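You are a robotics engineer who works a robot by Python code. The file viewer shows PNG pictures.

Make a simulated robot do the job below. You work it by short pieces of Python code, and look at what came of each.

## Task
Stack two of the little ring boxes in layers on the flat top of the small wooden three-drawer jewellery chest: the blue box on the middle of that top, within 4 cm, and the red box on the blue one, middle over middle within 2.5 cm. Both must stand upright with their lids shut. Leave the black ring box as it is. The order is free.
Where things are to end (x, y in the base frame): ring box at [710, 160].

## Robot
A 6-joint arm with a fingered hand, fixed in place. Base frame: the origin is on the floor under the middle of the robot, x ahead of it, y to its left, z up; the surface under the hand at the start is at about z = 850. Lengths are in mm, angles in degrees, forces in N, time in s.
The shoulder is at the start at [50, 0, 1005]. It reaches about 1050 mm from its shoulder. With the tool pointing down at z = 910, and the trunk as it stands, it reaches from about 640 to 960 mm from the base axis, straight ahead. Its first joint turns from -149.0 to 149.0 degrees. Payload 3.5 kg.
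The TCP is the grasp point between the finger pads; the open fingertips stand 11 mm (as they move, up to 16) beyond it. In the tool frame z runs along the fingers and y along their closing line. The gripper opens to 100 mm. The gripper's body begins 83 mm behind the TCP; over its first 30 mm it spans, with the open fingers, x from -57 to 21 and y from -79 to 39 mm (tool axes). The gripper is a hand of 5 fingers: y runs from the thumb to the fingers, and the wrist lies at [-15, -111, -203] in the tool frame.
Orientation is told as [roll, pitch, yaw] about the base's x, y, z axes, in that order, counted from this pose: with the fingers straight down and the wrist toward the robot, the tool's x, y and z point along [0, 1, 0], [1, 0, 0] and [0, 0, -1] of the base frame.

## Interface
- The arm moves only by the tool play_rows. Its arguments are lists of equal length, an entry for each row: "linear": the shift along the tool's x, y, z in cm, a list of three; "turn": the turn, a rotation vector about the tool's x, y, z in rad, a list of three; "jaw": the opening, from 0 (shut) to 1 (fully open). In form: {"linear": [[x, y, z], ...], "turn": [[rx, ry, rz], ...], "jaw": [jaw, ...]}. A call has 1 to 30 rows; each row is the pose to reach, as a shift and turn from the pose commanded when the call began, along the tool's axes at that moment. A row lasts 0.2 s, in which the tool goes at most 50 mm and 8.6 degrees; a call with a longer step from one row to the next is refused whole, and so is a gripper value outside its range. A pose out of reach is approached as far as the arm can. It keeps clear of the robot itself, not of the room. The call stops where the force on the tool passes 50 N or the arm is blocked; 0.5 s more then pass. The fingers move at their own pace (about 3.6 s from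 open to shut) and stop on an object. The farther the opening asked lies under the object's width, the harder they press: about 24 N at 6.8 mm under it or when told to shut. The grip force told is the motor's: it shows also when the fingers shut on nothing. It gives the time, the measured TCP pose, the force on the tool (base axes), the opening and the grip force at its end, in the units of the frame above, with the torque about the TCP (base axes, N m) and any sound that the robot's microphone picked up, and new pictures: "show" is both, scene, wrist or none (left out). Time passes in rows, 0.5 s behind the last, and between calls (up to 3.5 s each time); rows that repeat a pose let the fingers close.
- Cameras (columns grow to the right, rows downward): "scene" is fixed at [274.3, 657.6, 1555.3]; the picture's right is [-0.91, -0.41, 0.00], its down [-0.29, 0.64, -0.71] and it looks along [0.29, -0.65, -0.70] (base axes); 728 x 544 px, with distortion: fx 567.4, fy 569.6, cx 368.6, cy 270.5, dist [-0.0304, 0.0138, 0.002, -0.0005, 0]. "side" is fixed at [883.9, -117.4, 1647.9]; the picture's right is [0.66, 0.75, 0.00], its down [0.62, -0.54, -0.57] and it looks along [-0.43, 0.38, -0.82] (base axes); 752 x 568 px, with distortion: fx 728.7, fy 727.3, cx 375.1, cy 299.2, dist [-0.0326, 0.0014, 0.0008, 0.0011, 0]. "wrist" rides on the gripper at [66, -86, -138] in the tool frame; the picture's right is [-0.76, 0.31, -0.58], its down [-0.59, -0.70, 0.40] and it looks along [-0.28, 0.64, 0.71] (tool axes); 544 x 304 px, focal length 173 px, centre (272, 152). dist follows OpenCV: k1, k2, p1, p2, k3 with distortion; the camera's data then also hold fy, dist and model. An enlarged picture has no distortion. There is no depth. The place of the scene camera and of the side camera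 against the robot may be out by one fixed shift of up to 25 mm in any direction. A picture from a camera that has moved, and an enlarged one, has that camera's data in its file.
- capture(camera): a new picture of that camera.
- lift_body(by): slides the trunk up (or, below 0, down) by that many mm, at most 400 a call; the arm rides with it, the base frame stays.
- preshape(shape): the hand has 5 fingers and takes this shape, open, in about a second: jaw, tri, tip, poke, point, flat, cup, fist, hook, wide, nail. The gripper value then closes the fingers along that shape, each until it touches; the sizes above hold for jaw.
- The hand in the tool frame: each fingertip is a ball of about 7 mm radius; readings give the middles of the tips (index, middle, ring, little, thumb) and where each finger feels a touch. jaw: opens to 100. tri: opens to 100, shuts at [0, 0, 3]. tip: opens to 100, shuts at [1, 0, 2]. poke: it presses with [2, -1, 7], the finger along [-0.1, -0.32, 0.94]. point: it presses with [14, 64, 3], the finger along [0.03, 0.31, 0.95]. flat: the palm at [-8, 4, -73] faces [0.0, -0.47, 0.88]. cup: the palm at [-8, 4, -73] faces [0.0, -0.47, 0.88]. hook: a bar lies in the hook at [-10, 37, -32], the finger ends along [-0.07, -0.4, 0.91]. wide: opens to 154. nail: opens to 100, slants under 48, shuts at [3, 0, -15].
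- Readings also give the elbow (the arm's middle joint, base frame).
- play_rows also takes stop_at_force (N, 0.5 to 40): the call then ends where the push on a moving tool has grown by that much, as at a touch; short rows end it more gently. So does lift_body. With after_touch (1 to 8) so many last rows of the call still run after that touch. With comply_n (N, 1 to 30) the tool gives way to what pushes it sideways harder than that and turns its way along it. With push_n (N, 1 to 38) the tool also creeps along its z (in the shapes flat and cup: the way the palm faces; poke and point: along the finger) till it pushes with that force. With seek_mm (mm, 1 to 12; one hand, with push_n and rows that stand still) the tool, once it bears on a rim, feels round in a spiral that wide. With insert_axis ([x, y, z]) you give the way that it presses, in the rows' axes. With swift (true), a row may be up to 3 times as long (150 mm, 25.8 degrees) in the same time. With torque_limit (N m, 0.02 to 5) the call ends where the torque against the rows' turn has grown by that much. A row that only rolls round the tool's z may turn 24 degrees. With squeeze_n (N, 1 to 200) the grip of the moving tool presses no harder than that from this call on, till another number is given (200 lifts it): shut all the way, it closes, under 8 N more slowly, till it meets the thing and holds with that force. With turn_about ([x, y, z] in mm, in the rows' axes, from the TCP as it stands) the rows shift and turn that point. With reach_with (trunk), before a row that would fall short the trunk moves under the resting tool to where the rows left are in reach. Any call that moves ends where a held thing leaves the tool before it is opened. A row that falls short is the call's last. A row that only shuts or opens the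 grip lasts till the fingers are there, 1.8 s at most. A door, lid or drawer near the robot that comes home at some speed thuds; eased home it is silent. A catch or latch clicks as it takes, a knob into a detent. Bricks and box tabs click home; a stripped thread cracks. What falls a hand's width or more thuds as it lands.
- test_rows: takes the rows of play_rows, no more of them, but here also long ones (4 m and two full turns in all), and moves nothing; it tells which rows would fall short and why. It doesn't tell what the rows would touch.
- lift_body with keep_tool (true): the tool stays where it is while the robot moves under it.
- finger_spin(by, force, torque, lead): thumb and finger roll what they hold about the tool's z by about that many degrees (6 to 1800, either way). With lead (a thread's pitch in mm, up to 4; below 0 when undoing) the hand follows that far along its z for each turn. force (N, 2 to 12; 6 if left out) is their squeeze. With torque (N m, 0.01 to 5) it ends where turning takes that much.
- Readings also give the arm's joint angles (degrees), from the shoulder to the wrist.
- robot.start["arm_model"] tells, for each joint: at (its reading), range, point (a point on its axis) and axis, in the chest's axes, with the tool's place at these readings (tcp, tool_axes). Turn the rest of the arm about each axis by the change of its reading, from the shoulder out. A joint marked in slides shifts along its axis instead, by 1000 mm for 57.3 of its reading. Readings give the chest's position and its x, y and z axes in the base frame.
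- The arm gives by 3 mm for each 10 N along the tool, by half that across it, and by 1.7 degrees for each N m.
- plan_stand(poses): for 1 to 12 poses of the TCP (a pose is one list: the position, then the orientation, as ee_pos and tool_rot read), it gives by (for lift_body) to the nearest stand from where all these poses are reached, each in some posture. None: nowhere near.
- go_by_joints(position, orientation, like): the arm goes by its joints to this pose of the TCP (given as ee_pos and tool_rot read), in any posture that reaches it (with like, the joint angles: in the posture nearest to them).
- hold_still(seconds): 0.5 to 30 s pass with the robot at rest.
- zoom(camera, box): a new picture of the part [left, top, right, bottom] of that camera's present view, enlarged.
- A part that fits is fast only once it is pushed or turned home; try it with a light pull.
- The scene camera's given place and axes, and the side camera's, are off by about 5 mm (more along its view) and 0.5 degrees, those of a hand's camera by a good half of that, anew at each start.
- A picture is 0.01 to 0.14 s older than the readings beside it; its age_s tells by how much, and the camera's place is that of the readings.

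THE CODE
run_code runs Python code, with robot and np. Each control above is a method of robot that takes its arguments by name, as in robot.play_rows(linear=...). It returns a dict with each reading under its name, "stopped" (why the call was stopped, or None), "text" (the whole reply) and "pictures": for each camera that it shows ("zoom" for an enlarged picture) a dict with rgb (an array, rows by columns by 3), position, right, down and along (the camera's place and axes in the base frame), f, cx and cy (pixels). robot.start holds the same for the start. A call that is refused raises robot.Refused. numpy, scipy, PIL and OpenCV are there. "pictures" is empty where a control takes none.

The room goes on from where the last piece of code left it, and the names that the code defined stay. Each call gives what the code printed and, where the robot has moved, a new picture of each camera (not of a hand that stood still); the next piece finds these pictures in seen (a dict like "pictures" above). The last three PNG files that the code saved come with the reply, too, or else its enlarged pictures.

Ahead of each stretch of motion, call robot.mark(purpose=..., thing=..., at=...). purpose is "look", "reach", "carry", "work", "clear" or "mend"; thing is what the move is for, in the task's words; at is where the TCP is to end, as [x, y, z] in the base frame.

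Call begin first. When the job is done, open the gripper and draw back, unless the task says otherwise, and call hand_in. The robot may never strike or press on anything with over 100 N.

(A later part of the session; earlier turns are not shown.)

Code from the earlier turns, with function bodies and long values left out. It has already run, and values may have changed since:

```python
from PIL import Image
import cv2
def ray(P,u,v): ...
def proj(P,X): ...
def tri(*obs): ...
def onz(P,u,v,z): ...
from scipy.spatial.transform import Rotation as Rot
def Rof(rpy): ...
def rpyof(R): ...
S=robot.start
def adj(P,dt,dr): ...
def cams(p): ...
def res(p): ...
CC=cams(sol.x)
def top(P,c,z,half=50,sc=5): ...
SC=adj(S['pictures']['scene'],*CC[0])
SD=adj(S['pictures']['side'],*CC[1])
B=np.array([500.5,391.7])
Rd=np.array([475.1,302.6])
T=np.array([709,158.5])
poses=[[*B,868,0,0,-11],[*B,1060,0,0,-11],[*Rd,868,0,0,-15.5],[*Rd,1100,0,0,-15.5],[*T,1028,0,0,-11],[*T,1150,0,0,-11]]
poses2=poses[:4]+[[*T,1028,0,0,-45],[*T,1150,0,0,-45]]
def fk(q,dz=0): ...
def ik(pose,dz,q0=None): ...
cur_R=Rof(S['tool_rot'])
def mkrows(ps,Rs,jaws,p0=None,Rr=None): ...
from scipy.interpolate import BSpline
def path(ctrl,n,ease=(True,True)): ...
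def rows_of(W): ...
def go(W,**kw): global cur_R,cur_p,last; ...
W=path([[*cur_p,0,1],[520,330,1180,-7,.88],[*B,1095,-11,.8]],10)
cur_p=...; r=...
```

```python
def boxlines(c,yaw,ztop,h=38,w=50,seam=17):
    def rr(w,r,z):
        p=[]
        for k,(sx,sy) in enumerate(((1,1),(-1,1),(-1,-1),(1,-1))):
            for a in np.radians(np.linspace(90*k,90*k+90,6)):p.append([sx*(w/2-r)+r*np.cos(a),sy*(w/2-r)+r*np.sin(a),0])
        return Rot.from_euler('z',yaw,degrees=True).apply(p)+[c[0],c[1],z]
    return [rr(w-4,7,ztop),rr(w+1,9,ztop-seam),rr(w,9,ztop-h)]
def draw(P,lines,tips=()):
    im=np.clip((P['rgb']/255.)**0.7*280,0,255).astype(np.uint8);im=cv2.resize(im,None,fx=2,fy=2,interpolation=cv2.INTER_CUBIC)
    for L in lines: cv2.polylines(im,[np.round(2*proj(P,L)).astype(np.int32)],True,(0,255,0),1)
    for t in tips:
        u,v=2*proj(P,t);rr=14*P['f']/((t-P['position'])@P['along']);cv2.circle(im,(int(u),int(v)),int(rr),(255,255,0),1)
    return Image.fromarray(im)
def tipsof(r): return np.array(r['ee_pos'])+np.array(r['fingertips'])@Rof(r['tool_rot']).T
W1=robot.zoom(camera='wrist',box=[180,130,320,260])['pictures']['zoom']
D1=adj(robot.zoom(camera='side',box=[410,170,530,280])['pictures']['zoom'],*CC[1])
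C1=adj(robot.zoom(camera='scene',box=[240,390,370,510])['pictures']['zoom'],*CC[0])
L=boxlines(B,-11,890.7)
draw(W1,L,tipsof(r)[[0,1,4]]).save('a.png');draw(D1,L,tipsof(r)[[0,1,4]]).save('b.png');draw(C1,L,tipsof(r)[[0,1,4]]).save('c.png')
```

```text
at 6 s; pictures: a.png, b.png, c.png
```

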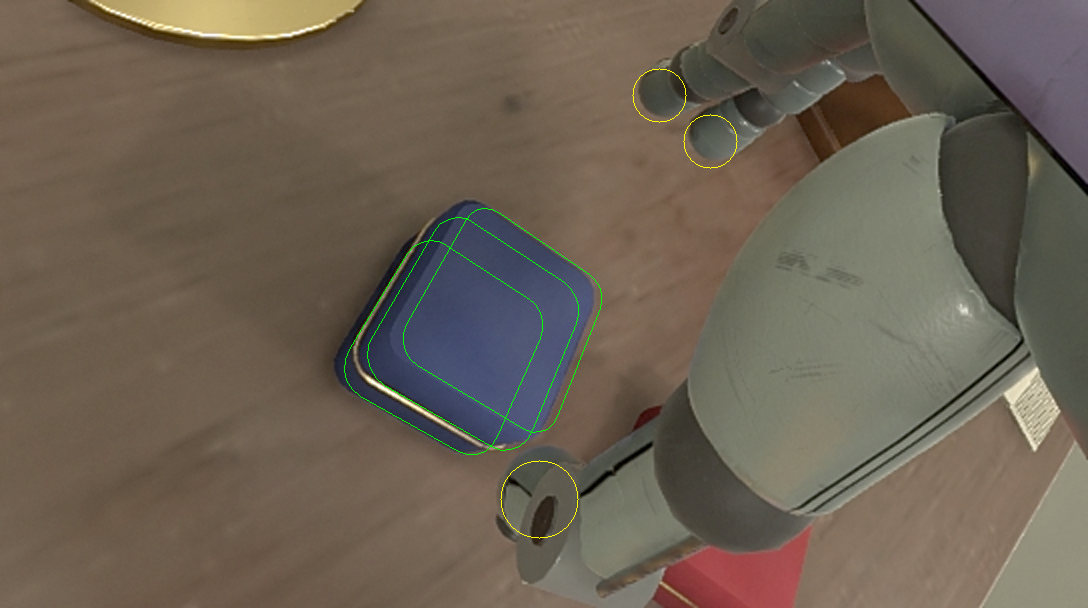

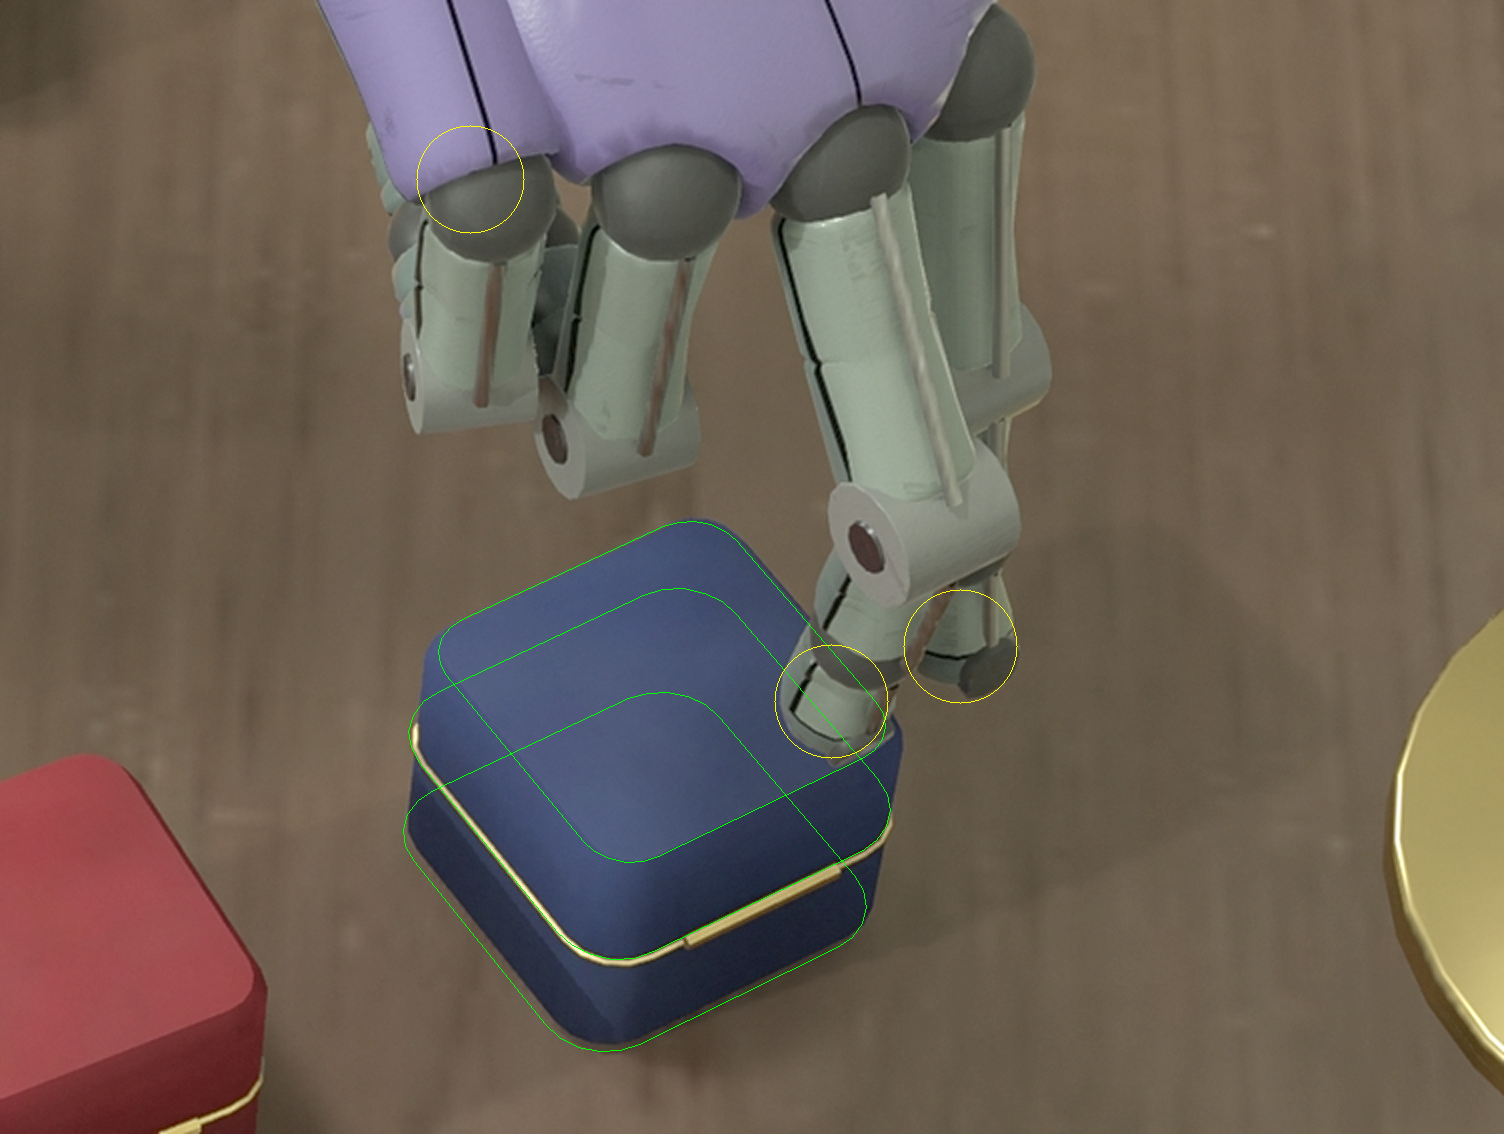

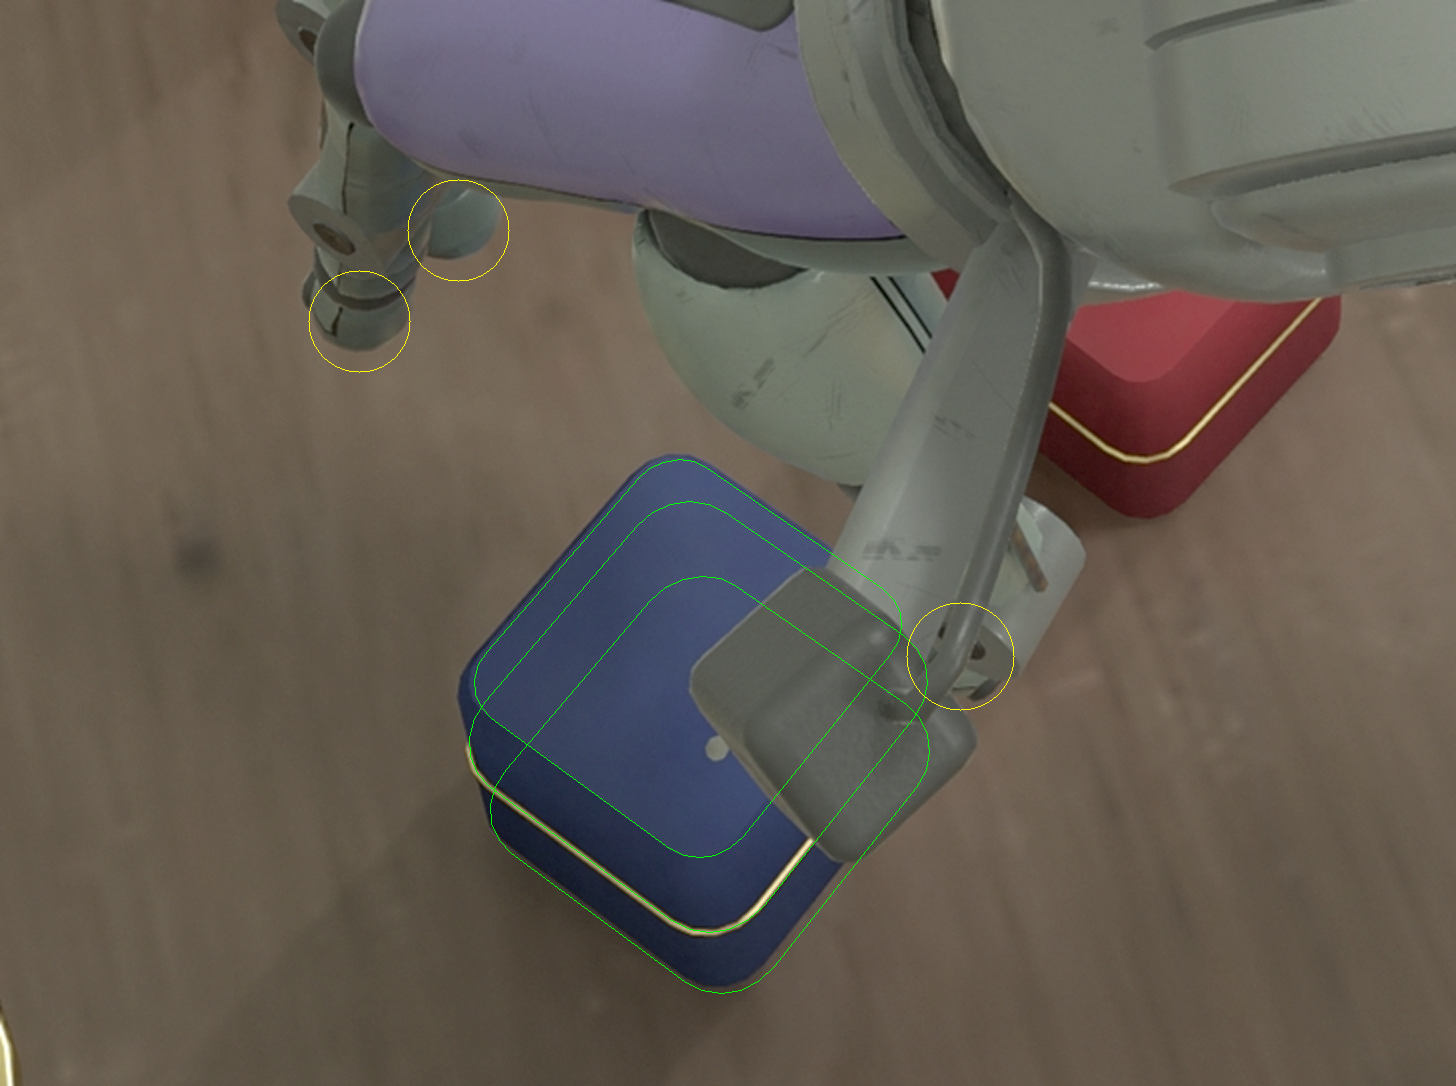

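```python
Rt=Rof(r['tool_rot']);pt=np.array(r['ee_pos'])
def toolray(P,u,v,xs):
    o,d=ray(P,u,v);o=Rt.T@(o-pt);d=Rt.T@d
    return [(o+d*(x-o[0])/d[0]).round(1) for x in xs]
print('ring pip',toolray(D1,615/2,420/2,(-22,-26,-30,-34)))
print('ring mcp',toolray(D1,668/2,190/2,(-22,-26,-30,-34)))
print('mid pip',toolray(D1,925/2,525/2,(-8,-10,-12)))
print('mid mcp',toolray(D1,842/2,175/2,(-8,-10,-12)))
print('mid tip',toolray(D1,832/2,700/2,(-9.2,)))
print('idx',tri((C1,358/2,300/2),(D1,965/2,636/2)),tipsof(r)[0])
print('mid',tri((C1,452/2,208/2),(D1,833/2,702/2)),tipsof(r)[1])
```

```text
ring pip [array([-22. ,  13.8, -22.8]), array([-26. ,  18.6, -29.8]), array([-30. ,  23.5, -36.7]), array([-34. ,  28.3, -43.6])]
ring mcp [array([-22. ,  17.8, -66.3]), array([-26. ,  22.6, -72.8]), array([-30. ,  27.4, -79.3]), array([-34. ,  32.2, -85.8])]
mid pip [array([ -8. ,  55.5, -36.9]), array([-10. ,  57.7, -40.2]), array([-12. ,  59.8, -43.5])]
mid mcp [array([ -8. ,  31.3, -73.6]), array([-10. ,  33.6, -76.7]), array([-12. ,  35.8, -79.8])]
mid tip [array([-9.2, 46.3,  3.8])]
idx (array([547.9, 388.7, 946.1]), [0.3, 0.3]) [547.17727006 389.70185833 942.66547881]
mid (array([544. , 370.4, 944.6]), [0.1, 0.1]) [542.57675792 371.95557223 942.06164275]
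at 6 s; pictures: none, as the robot has not moved
```

```python
robot.mark(purpose='reach',thing='blue ring box',at=[500.5,394,866])
W=path([[*cur_p,-11,.8],[500.5,394,910,-11,.75],[500.5,394,866,-11,.7]],7)
go(W)
e=np.array(last['ee_pos'])-[499.7,393.2,866.5]
if not last['stopped'] and np.abs(e).max()<3 and np.linalg.norm(last['force'])<3:
    go([[*cur_p,-11,0]]*2,squeeze_n=10)
```

```text
time: 8.1
ee_pos: [499.1, 392.6, 868.1]
tool_rot: [0.0, -0.2, -11.1]
force: [-0.3, -0.5, -0.1]
wrist_torque: [0.0, 0.0, -0.02]
opening: 70.8
gripper_force: 0.1
shape: tri
fingertips: [[8.8, 41.9, 4.7], [-9.7, 41.6, 3.8], [-24.0, -17.3, -41.5], [-33.6, -15.7, -48.9], [0.1, -43.2, 2.9]]
joint angles: [-49.8, 112.4, 0.0, 4.7, -31.9, -91.7, 54.0]
elbow: [327.2, 326.1, 1032.6]
joints allow a turn about the tool's z of: [40.0, -100.0]
trunk travel left (down, up): [-350.0, 360.0]
chest position: [0.8, 1.4, 856.8]
chest axes: [[1.0, 0.0, -0.0003], [0.0, 1.0, -0.0016], [0.0003, 0.0016, 1.0]]
time: 11.7
ee_pos: [498.7, 390.7, 864.9]
tool_rot: [0.0, -0.2, -11.1]
force: [-0.4, -0.7, 0.4]
mean force: [-0.07, -0.05, -0.08]
wrist_torque: [0.01, -0.04, -0.02]
opening: 0.0
gripper_force: 3.8
shape: tri
fingertips: [[9.1, 6.3, 2.4], [-9.1, 3.8, 3.6], [-23.6, -17.5, -41.1], [-33.3, -16.8, -49.2], [1.0, -4.4, 3.4]]
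joint angles: [-49.8, 112.3, 0.0, 4.7, -31.8, -91.6, 54.0]
elbow: [325.9, 326.2, 1030.5]
joints allow a turn about the tool's z of: [40.0, -100.0]
trunk travel left (down, up): [-350.0, 360.0]
chest position: [0.8, 1.4, 856.8]
chest axes: [[1.0, 0.0, -0.0003], [0.0, 1.0, -0.0016], [0.0003, 0.0016, 1.0]]
at 12 s; pictures: scene, wrist, side
```

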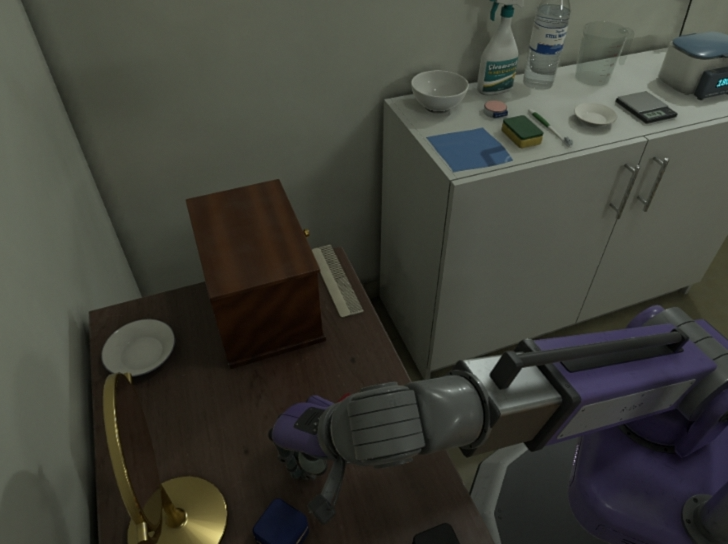

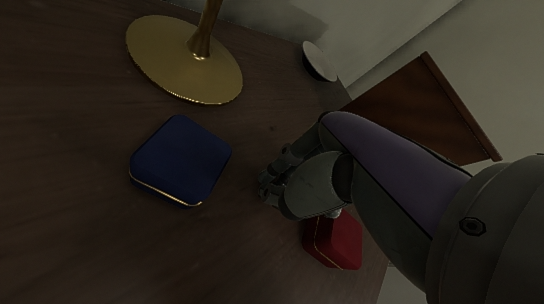

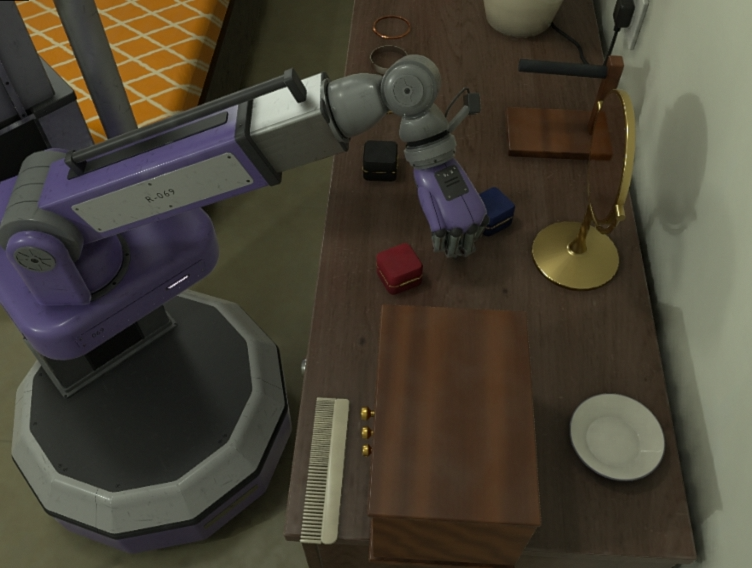

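```python
W1=robot.zoom(camera='wrist',box=[110,95,370,240])['pictures']['zoom']
D1=adj(robot.zoom(camera='side',box=[405,165,535,275])['pictures']['zoom'],*CC[1])
C1=adj(robot.zoom(camera='scene',box=[230,414,370,544])['pictures']['zoom'],*CC[0])
for n,P in (('a',W1),('b',D1),('c',C1)):draw(P,[],tipsof(last)).save(n+'.png')
```

```text
at 12 s; pictures: a.png, b.png, c.png
```

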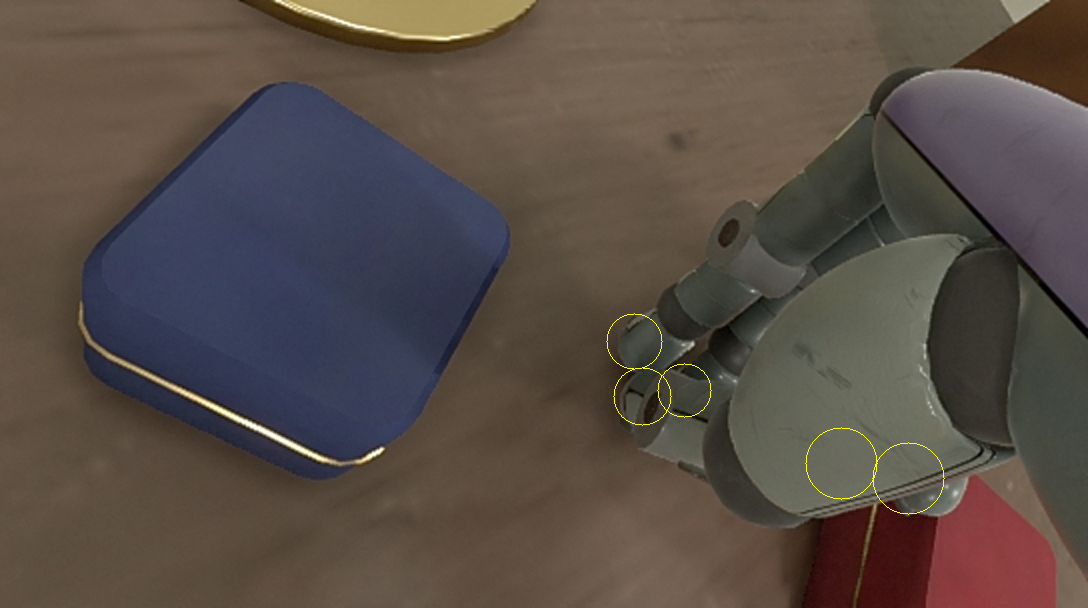

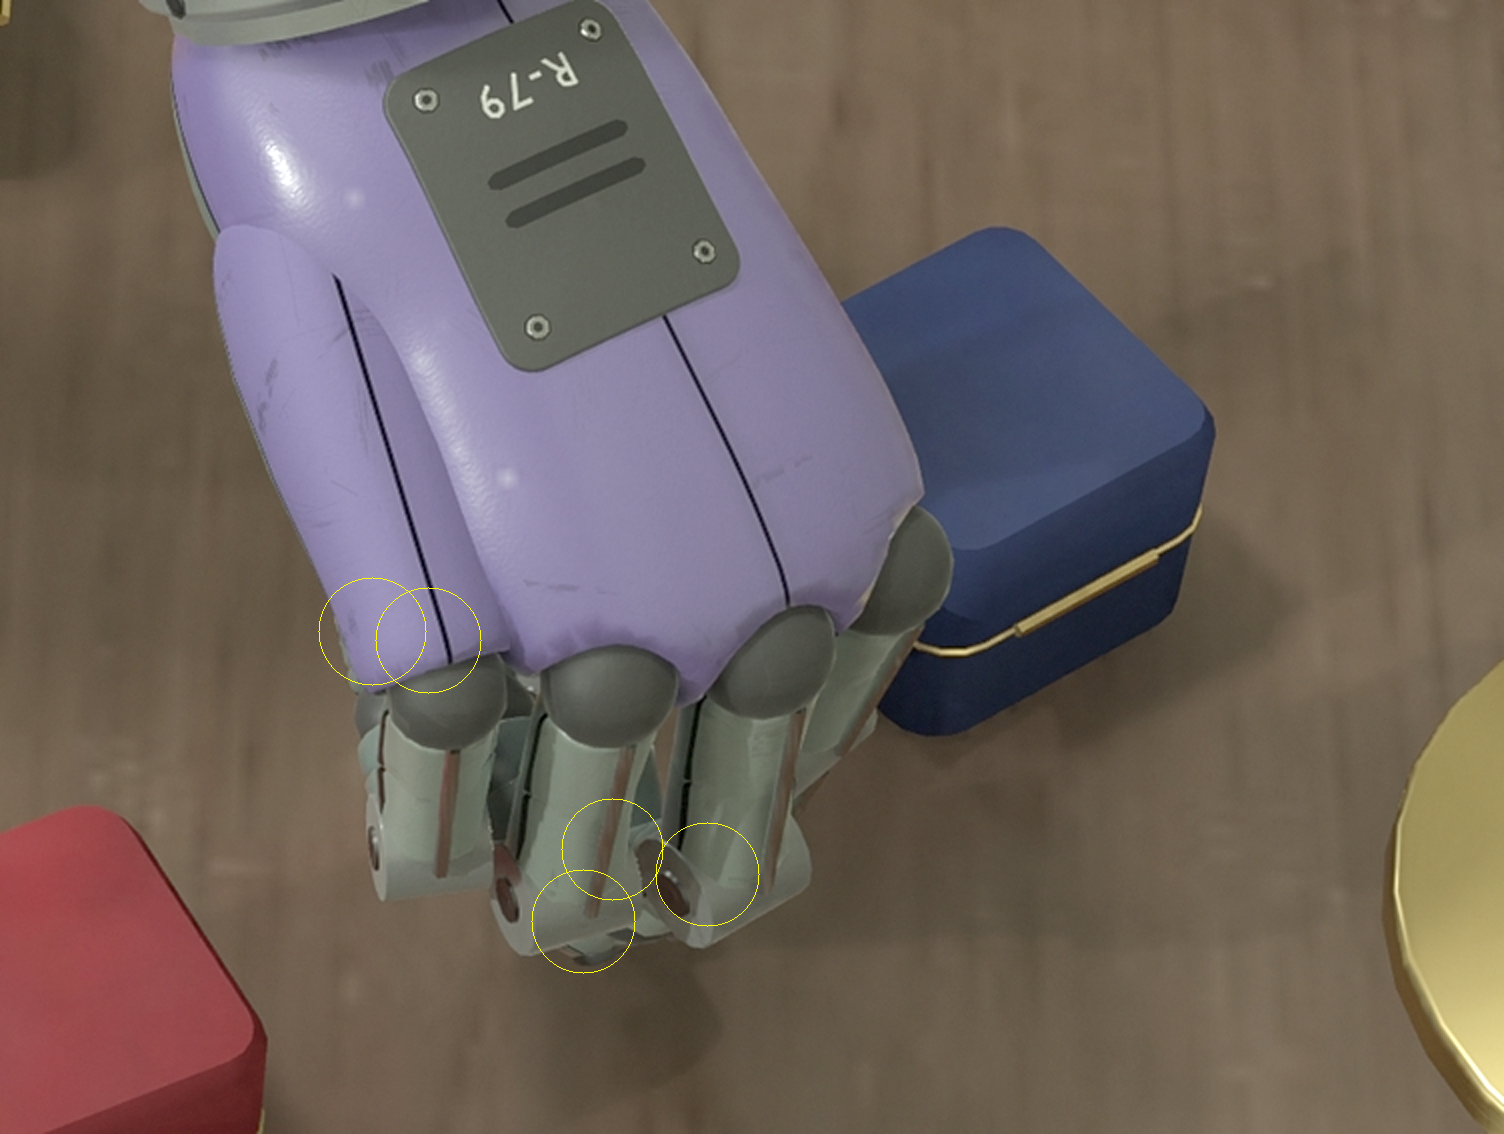

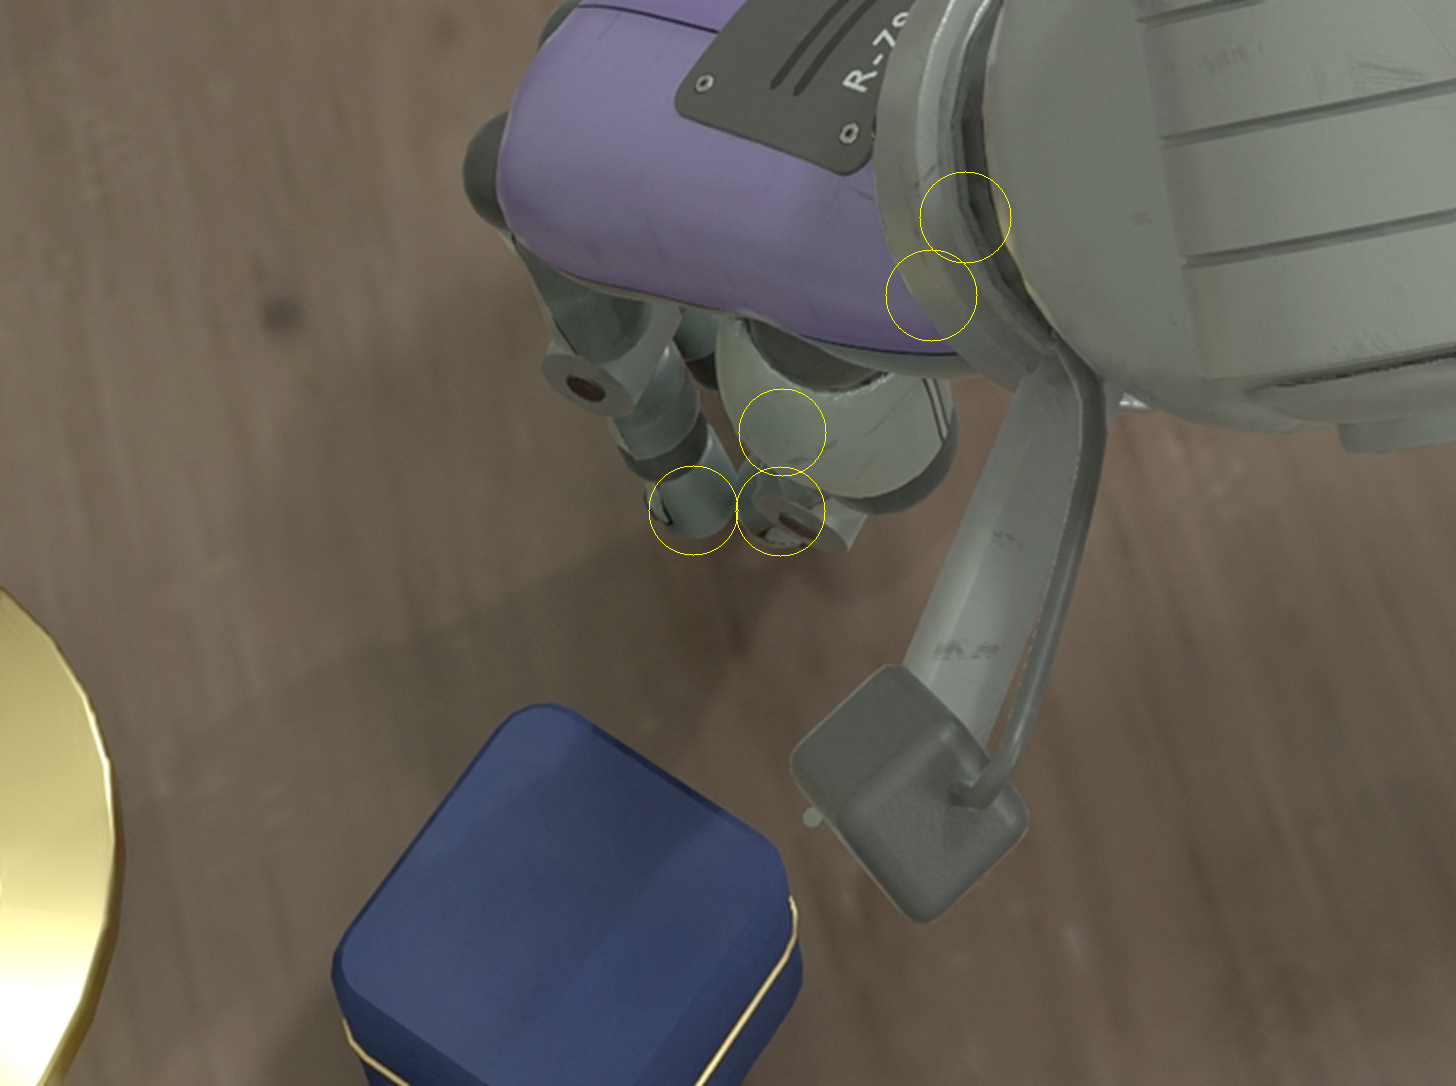

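```python
off=np.array([-1,1.3,-3.])
CC=[(CC[0][0]+off,CC[0][1]),(CC[1][0]+off,CC[1][1]),CC[2]]
D1=adj(D1,off,[0,0,0]);C1=adj(C1,off,[0,0,0]);SD=adj(SD,off,[0,0,0]);SC=adj(SC,off,[0,0,0])
c=onz(D1,990/2,388/2,888);print(c)
Image.fromarray(np.hstack([top(P,c,888) for P in (C1,D1,W1)])).save('top.png')
for uv in ((508,110),(608,112),(610,155),(508,151),(600,130)):print('stand base',onz(SD,*uv,862))
pb=onz(SD,600,130,862)
for z in (950,975,1000,1025):print(z,'post top',onz(SD,615,62,z),'bar end',onz(SD,521,66,z-12))
for uv in ((532,255),(545,230),(545,277),(575,288)):print('mirror base rim',onz(SD,*uv,856))
Wf=r and seen['wrist']
robot.zoom(camera='side',box=[490,40,660,300]);
```

```text
[485.7 470.3 888. ]
stand base [349.8 653.5 862. ]
stand base [458.4 771.  862. ]
stand base [521.7 695.3 862. ]
stand base [413.5 584.3 862. ]
stand base [476.5 727.9 862. ]
950 post top [443.4 770.8 950. ] bar end [347.2 669.  938. ]
975 post top [459.6 739.2 975. ] bar end [366.6 641.6 963. ]
1000 post top [ 475.8  707.7 1000. ] bar end [385.9 614.2 988. ]
1025 post top [ 492.1  676.1 1025. ] bar end [ 405.2  586.7 1013. ]
mirror base rim [570.5 464.  856. ]
mirror base rim [552.5 511.7 856. ]
mirror base rim [607.3 448.8 856. ]
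mirror base rim [645.9 465.1 856. ]
at 12 s; pictures: top.png
```

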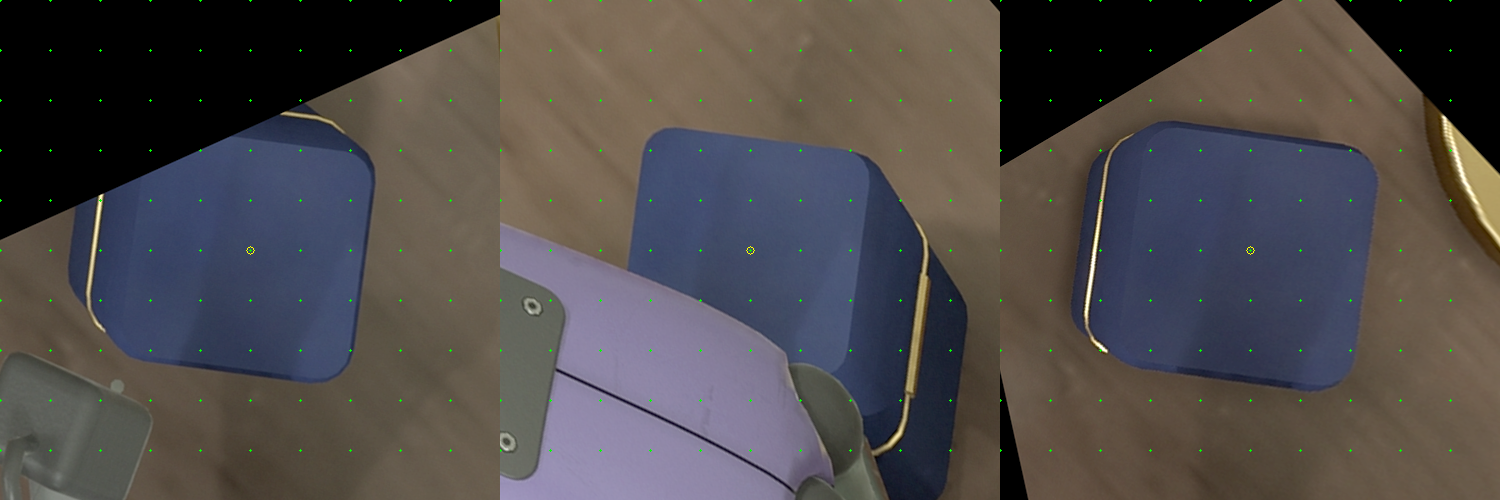

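```python
B=np.array([485.,469.5]);yb=-7
robot.mark(purpose='mend',thing='blue ring box',at=[486,476.5,866])
W=path([[*cur_p,-11,0.05],[500,396,925,-10,.2],[487.3,478.5,928,yb,.5]],9)
print(W.round(1))
go(W)
if not last['stopped']:
    r=robot.preshape(shape='jaw');print(r['text'])
    W1=robot.zoom(camera='wrist',box=[180,120,320,260])['pictures']['zoom']
    D1=adj(robot.zoom(camera='side',box=[430,140,560,260])['pictures']['zoom'],*CC[1])
    L=boxlines(B,yb,888)
    draw(W1,L,tipsof(r)).save('a.png');draw(D1,L,tipsof(r)).save('b.png')
```

```text
[[ 5.005e+02  3.942e+02  8.700e+02 -1.090e+01  1.000e-01]
 [ 5.001e+02  3.963e+02  8.819e+02 -1.070e+01  1.000e-01]
 [ 4.989e+02  4.037e+02  8.982e+02 -1.010e+01  2.000e-01]
 [ 4.969e+02  4.161e+02  9.110e+02 -9.500e+00  2.000e-01]
 [ 4.945e+02  4.318e+02  9.195e+02 -8.800e+00  3.000e-01]
 [ 4.919e+02  4.490e+02  9.246e+02 -8.100e+00  4.000e-01]
 [ 4.893e+02  4.653e+02  9.271e+02 -7.500e+00  5.000e-01]
 [ 4.878e+02  4.752e+02  9.279e+02 -7.100e+00  5.000e-01]
 [ 4.873e+02  4.785e+02  9.280e+02 -7.000e+00  5.000e-01]]
time: 14.0
ee_pos: [485.4, 475.7, 929.0]
tool_rot: [0.1, -0.3, -7.1]
force: [-0.2, -0.2, -0.7]
wrist_torque: [-0.02, -0.03, 0.0]
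opening: 41.5
gripper_force: 0.1
shape: tri
fingertips: [[9.2, 28.8, 4.0], [-9.1, 28.8, 4.1], [-23.5, -17.4, -40.9], [-33.3, -16.8, -49.2], [0.0, -28.9, 3.1]]
joint angles: [-55.8, 115.7, 0.0, 8.8, -32.6, -95.3, 53.7]
elbow: [321.8, 398.0, 1088.9]
joints allow a turn about the tool's z of: [30.0, -110.0]
trunk travel left (down, up): [-350.0, 360.0]
chest position: [0.8, 1.5, 856.8]
chest axes: [[1.0, 0.0, -0.0002], [0.0, 1.0, -0.0018], [0.0002, 0.0018, 1.0]]
time: 14.9
ee_pos: [485.6, 475.7, 929.0]
tool_rot: [0.2, -0.3, -7.0]
force: [0.6, 0.6, -0.1]
wrist_torque: [-0.01, -0.06, 0.01]
opening: 99.3
gripper_force: 0.0
shape: jaw
fingertips: [[7.1, 54.5, 0.1], [-10.9, 56.2, 4.2], [-27.8, 47.5, 3.8], [-43.8, 43.8, -15.9], [0.9, -57.5, 3.0]]
joint angles: [-55.7, 115.7, 0.0, 8.8, -32.6, -95.3, 53.7]
elbow: [321.8, 398.0, 1088.9]
trunk travel left (down, up): [-350.0, 360.0]
chest position: [0.8, 1.5, 856.8]
chest axes: [[1.0, 0.0, -0.0002], [0.0, 1.0, -0.0018], [0.0002, 0.0018, 1.0]]
at 15 s; pictures: scene, wrist, side, a.png, b.png
```

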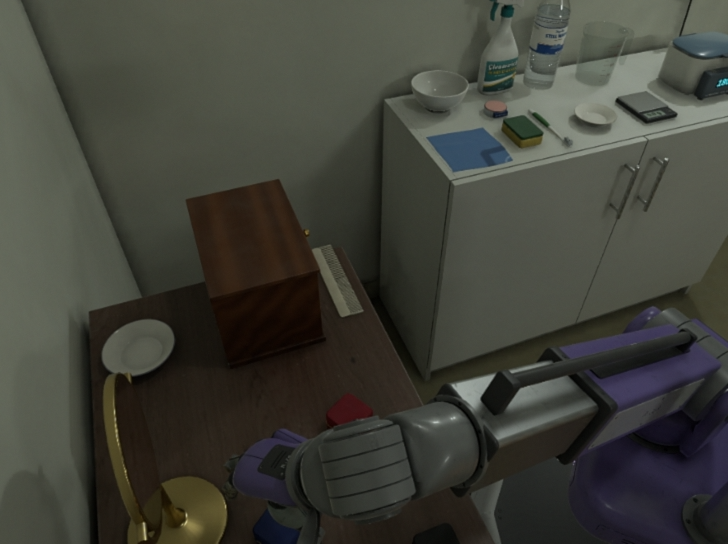

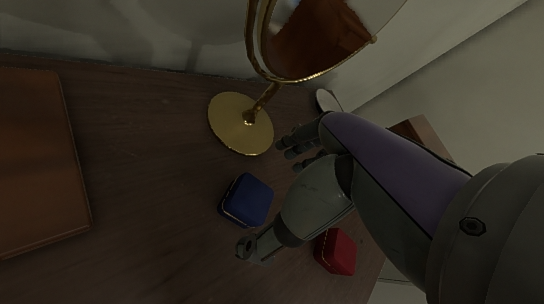

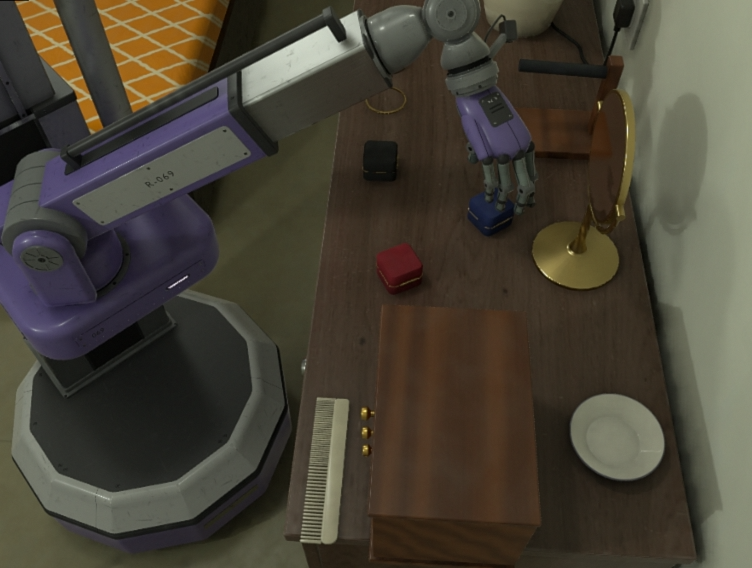

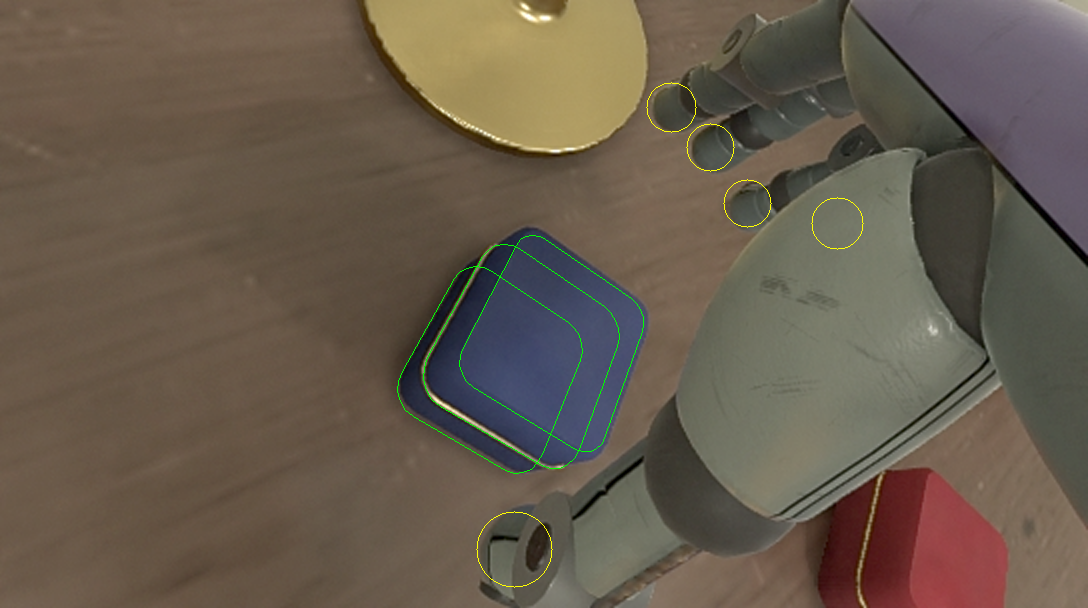

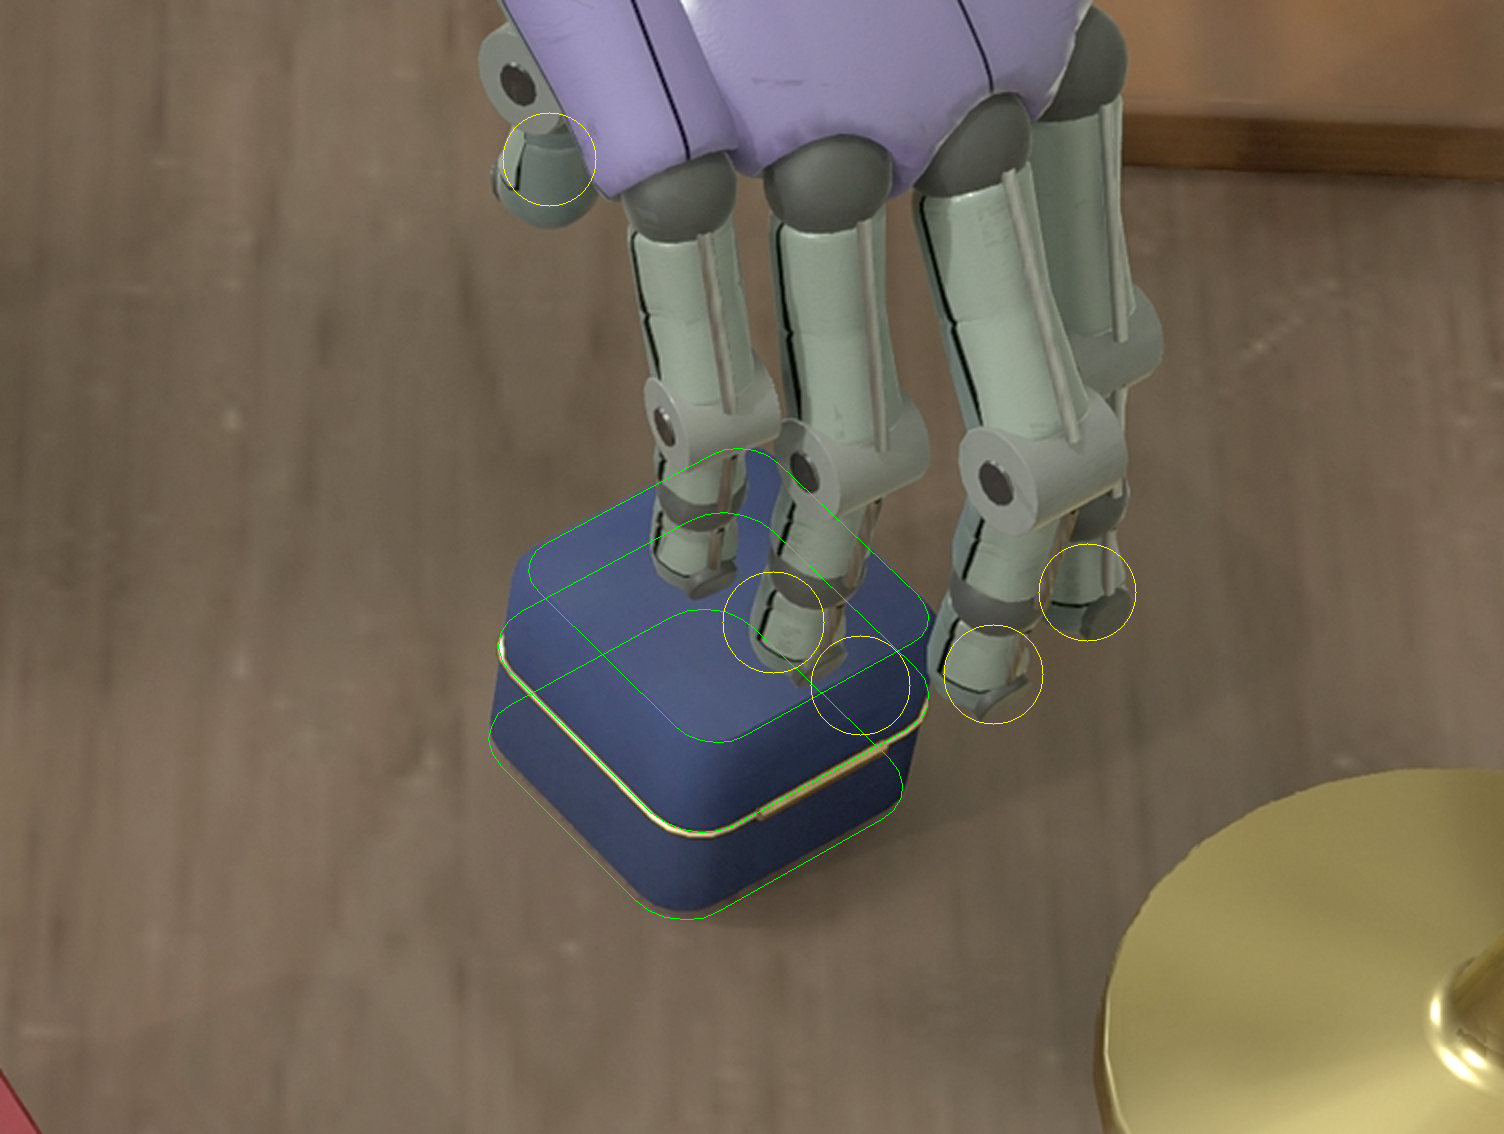

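```python
W=path([[*cur_p,yb,.8],[487,479,895,yb,.7],[487,479,866,yb,.62]],8)
go(W)
def look(c,yaw,zt,sbox,wbox=[190,110,330,250]):
    global W1,D1
    W1=robot.zoom(camera='wrist',box=wbox)['pictures']['zoom']
    D1=adj(robot.zoom(camera='side',box=sbox)['pictures']['zoom'],*CC[1])
    L=boxlines(c,yaw,zt)
    draw(W1,L,tipsof(last)).save('a.png');draw(D1,L,tipsof(last)).save('b.png')
look(B,yb,888,[430,150,560,270])
```

```text
time: 17.1
ee_pos: [485.3, 476.6, 866.5]
tool_rot: [0.2, -0.3, -7.1]
force: [0.2, -0.1, 0.2]
wrist_torque: [0.0, 0.02, 0.03]
opening: 64.6
gripper_force: 2.2
shape: jaw
fingertips: [[6.1, 38.4, 4.0], [-11.1, 39.6, 4.1], [-27.3, 38.3, -0.6], [-43.2, 40.2, -15.4], [-0.6, -39.8, 3.4]]
joint angles: [-55.8, 110.4, 0.0, 7.5, -32.5, -90.8, 56.6]
elbow: [319.6, 395.3, 1034.4]
joints allow a turn about the tool's z of: [40.0, -110.0]
trunk travel left (down, up): [-350.0, 360.0]
chest position: [0.8, 1.5, 856.8]
chest axes: [[1.0, 0.0, -0.0002], [0.0, 1.0, -0.0018], [0.0002, 0.0018, 1.0]]
at 17 s; pictures: scene, wrist, side, a.png, b.png
```

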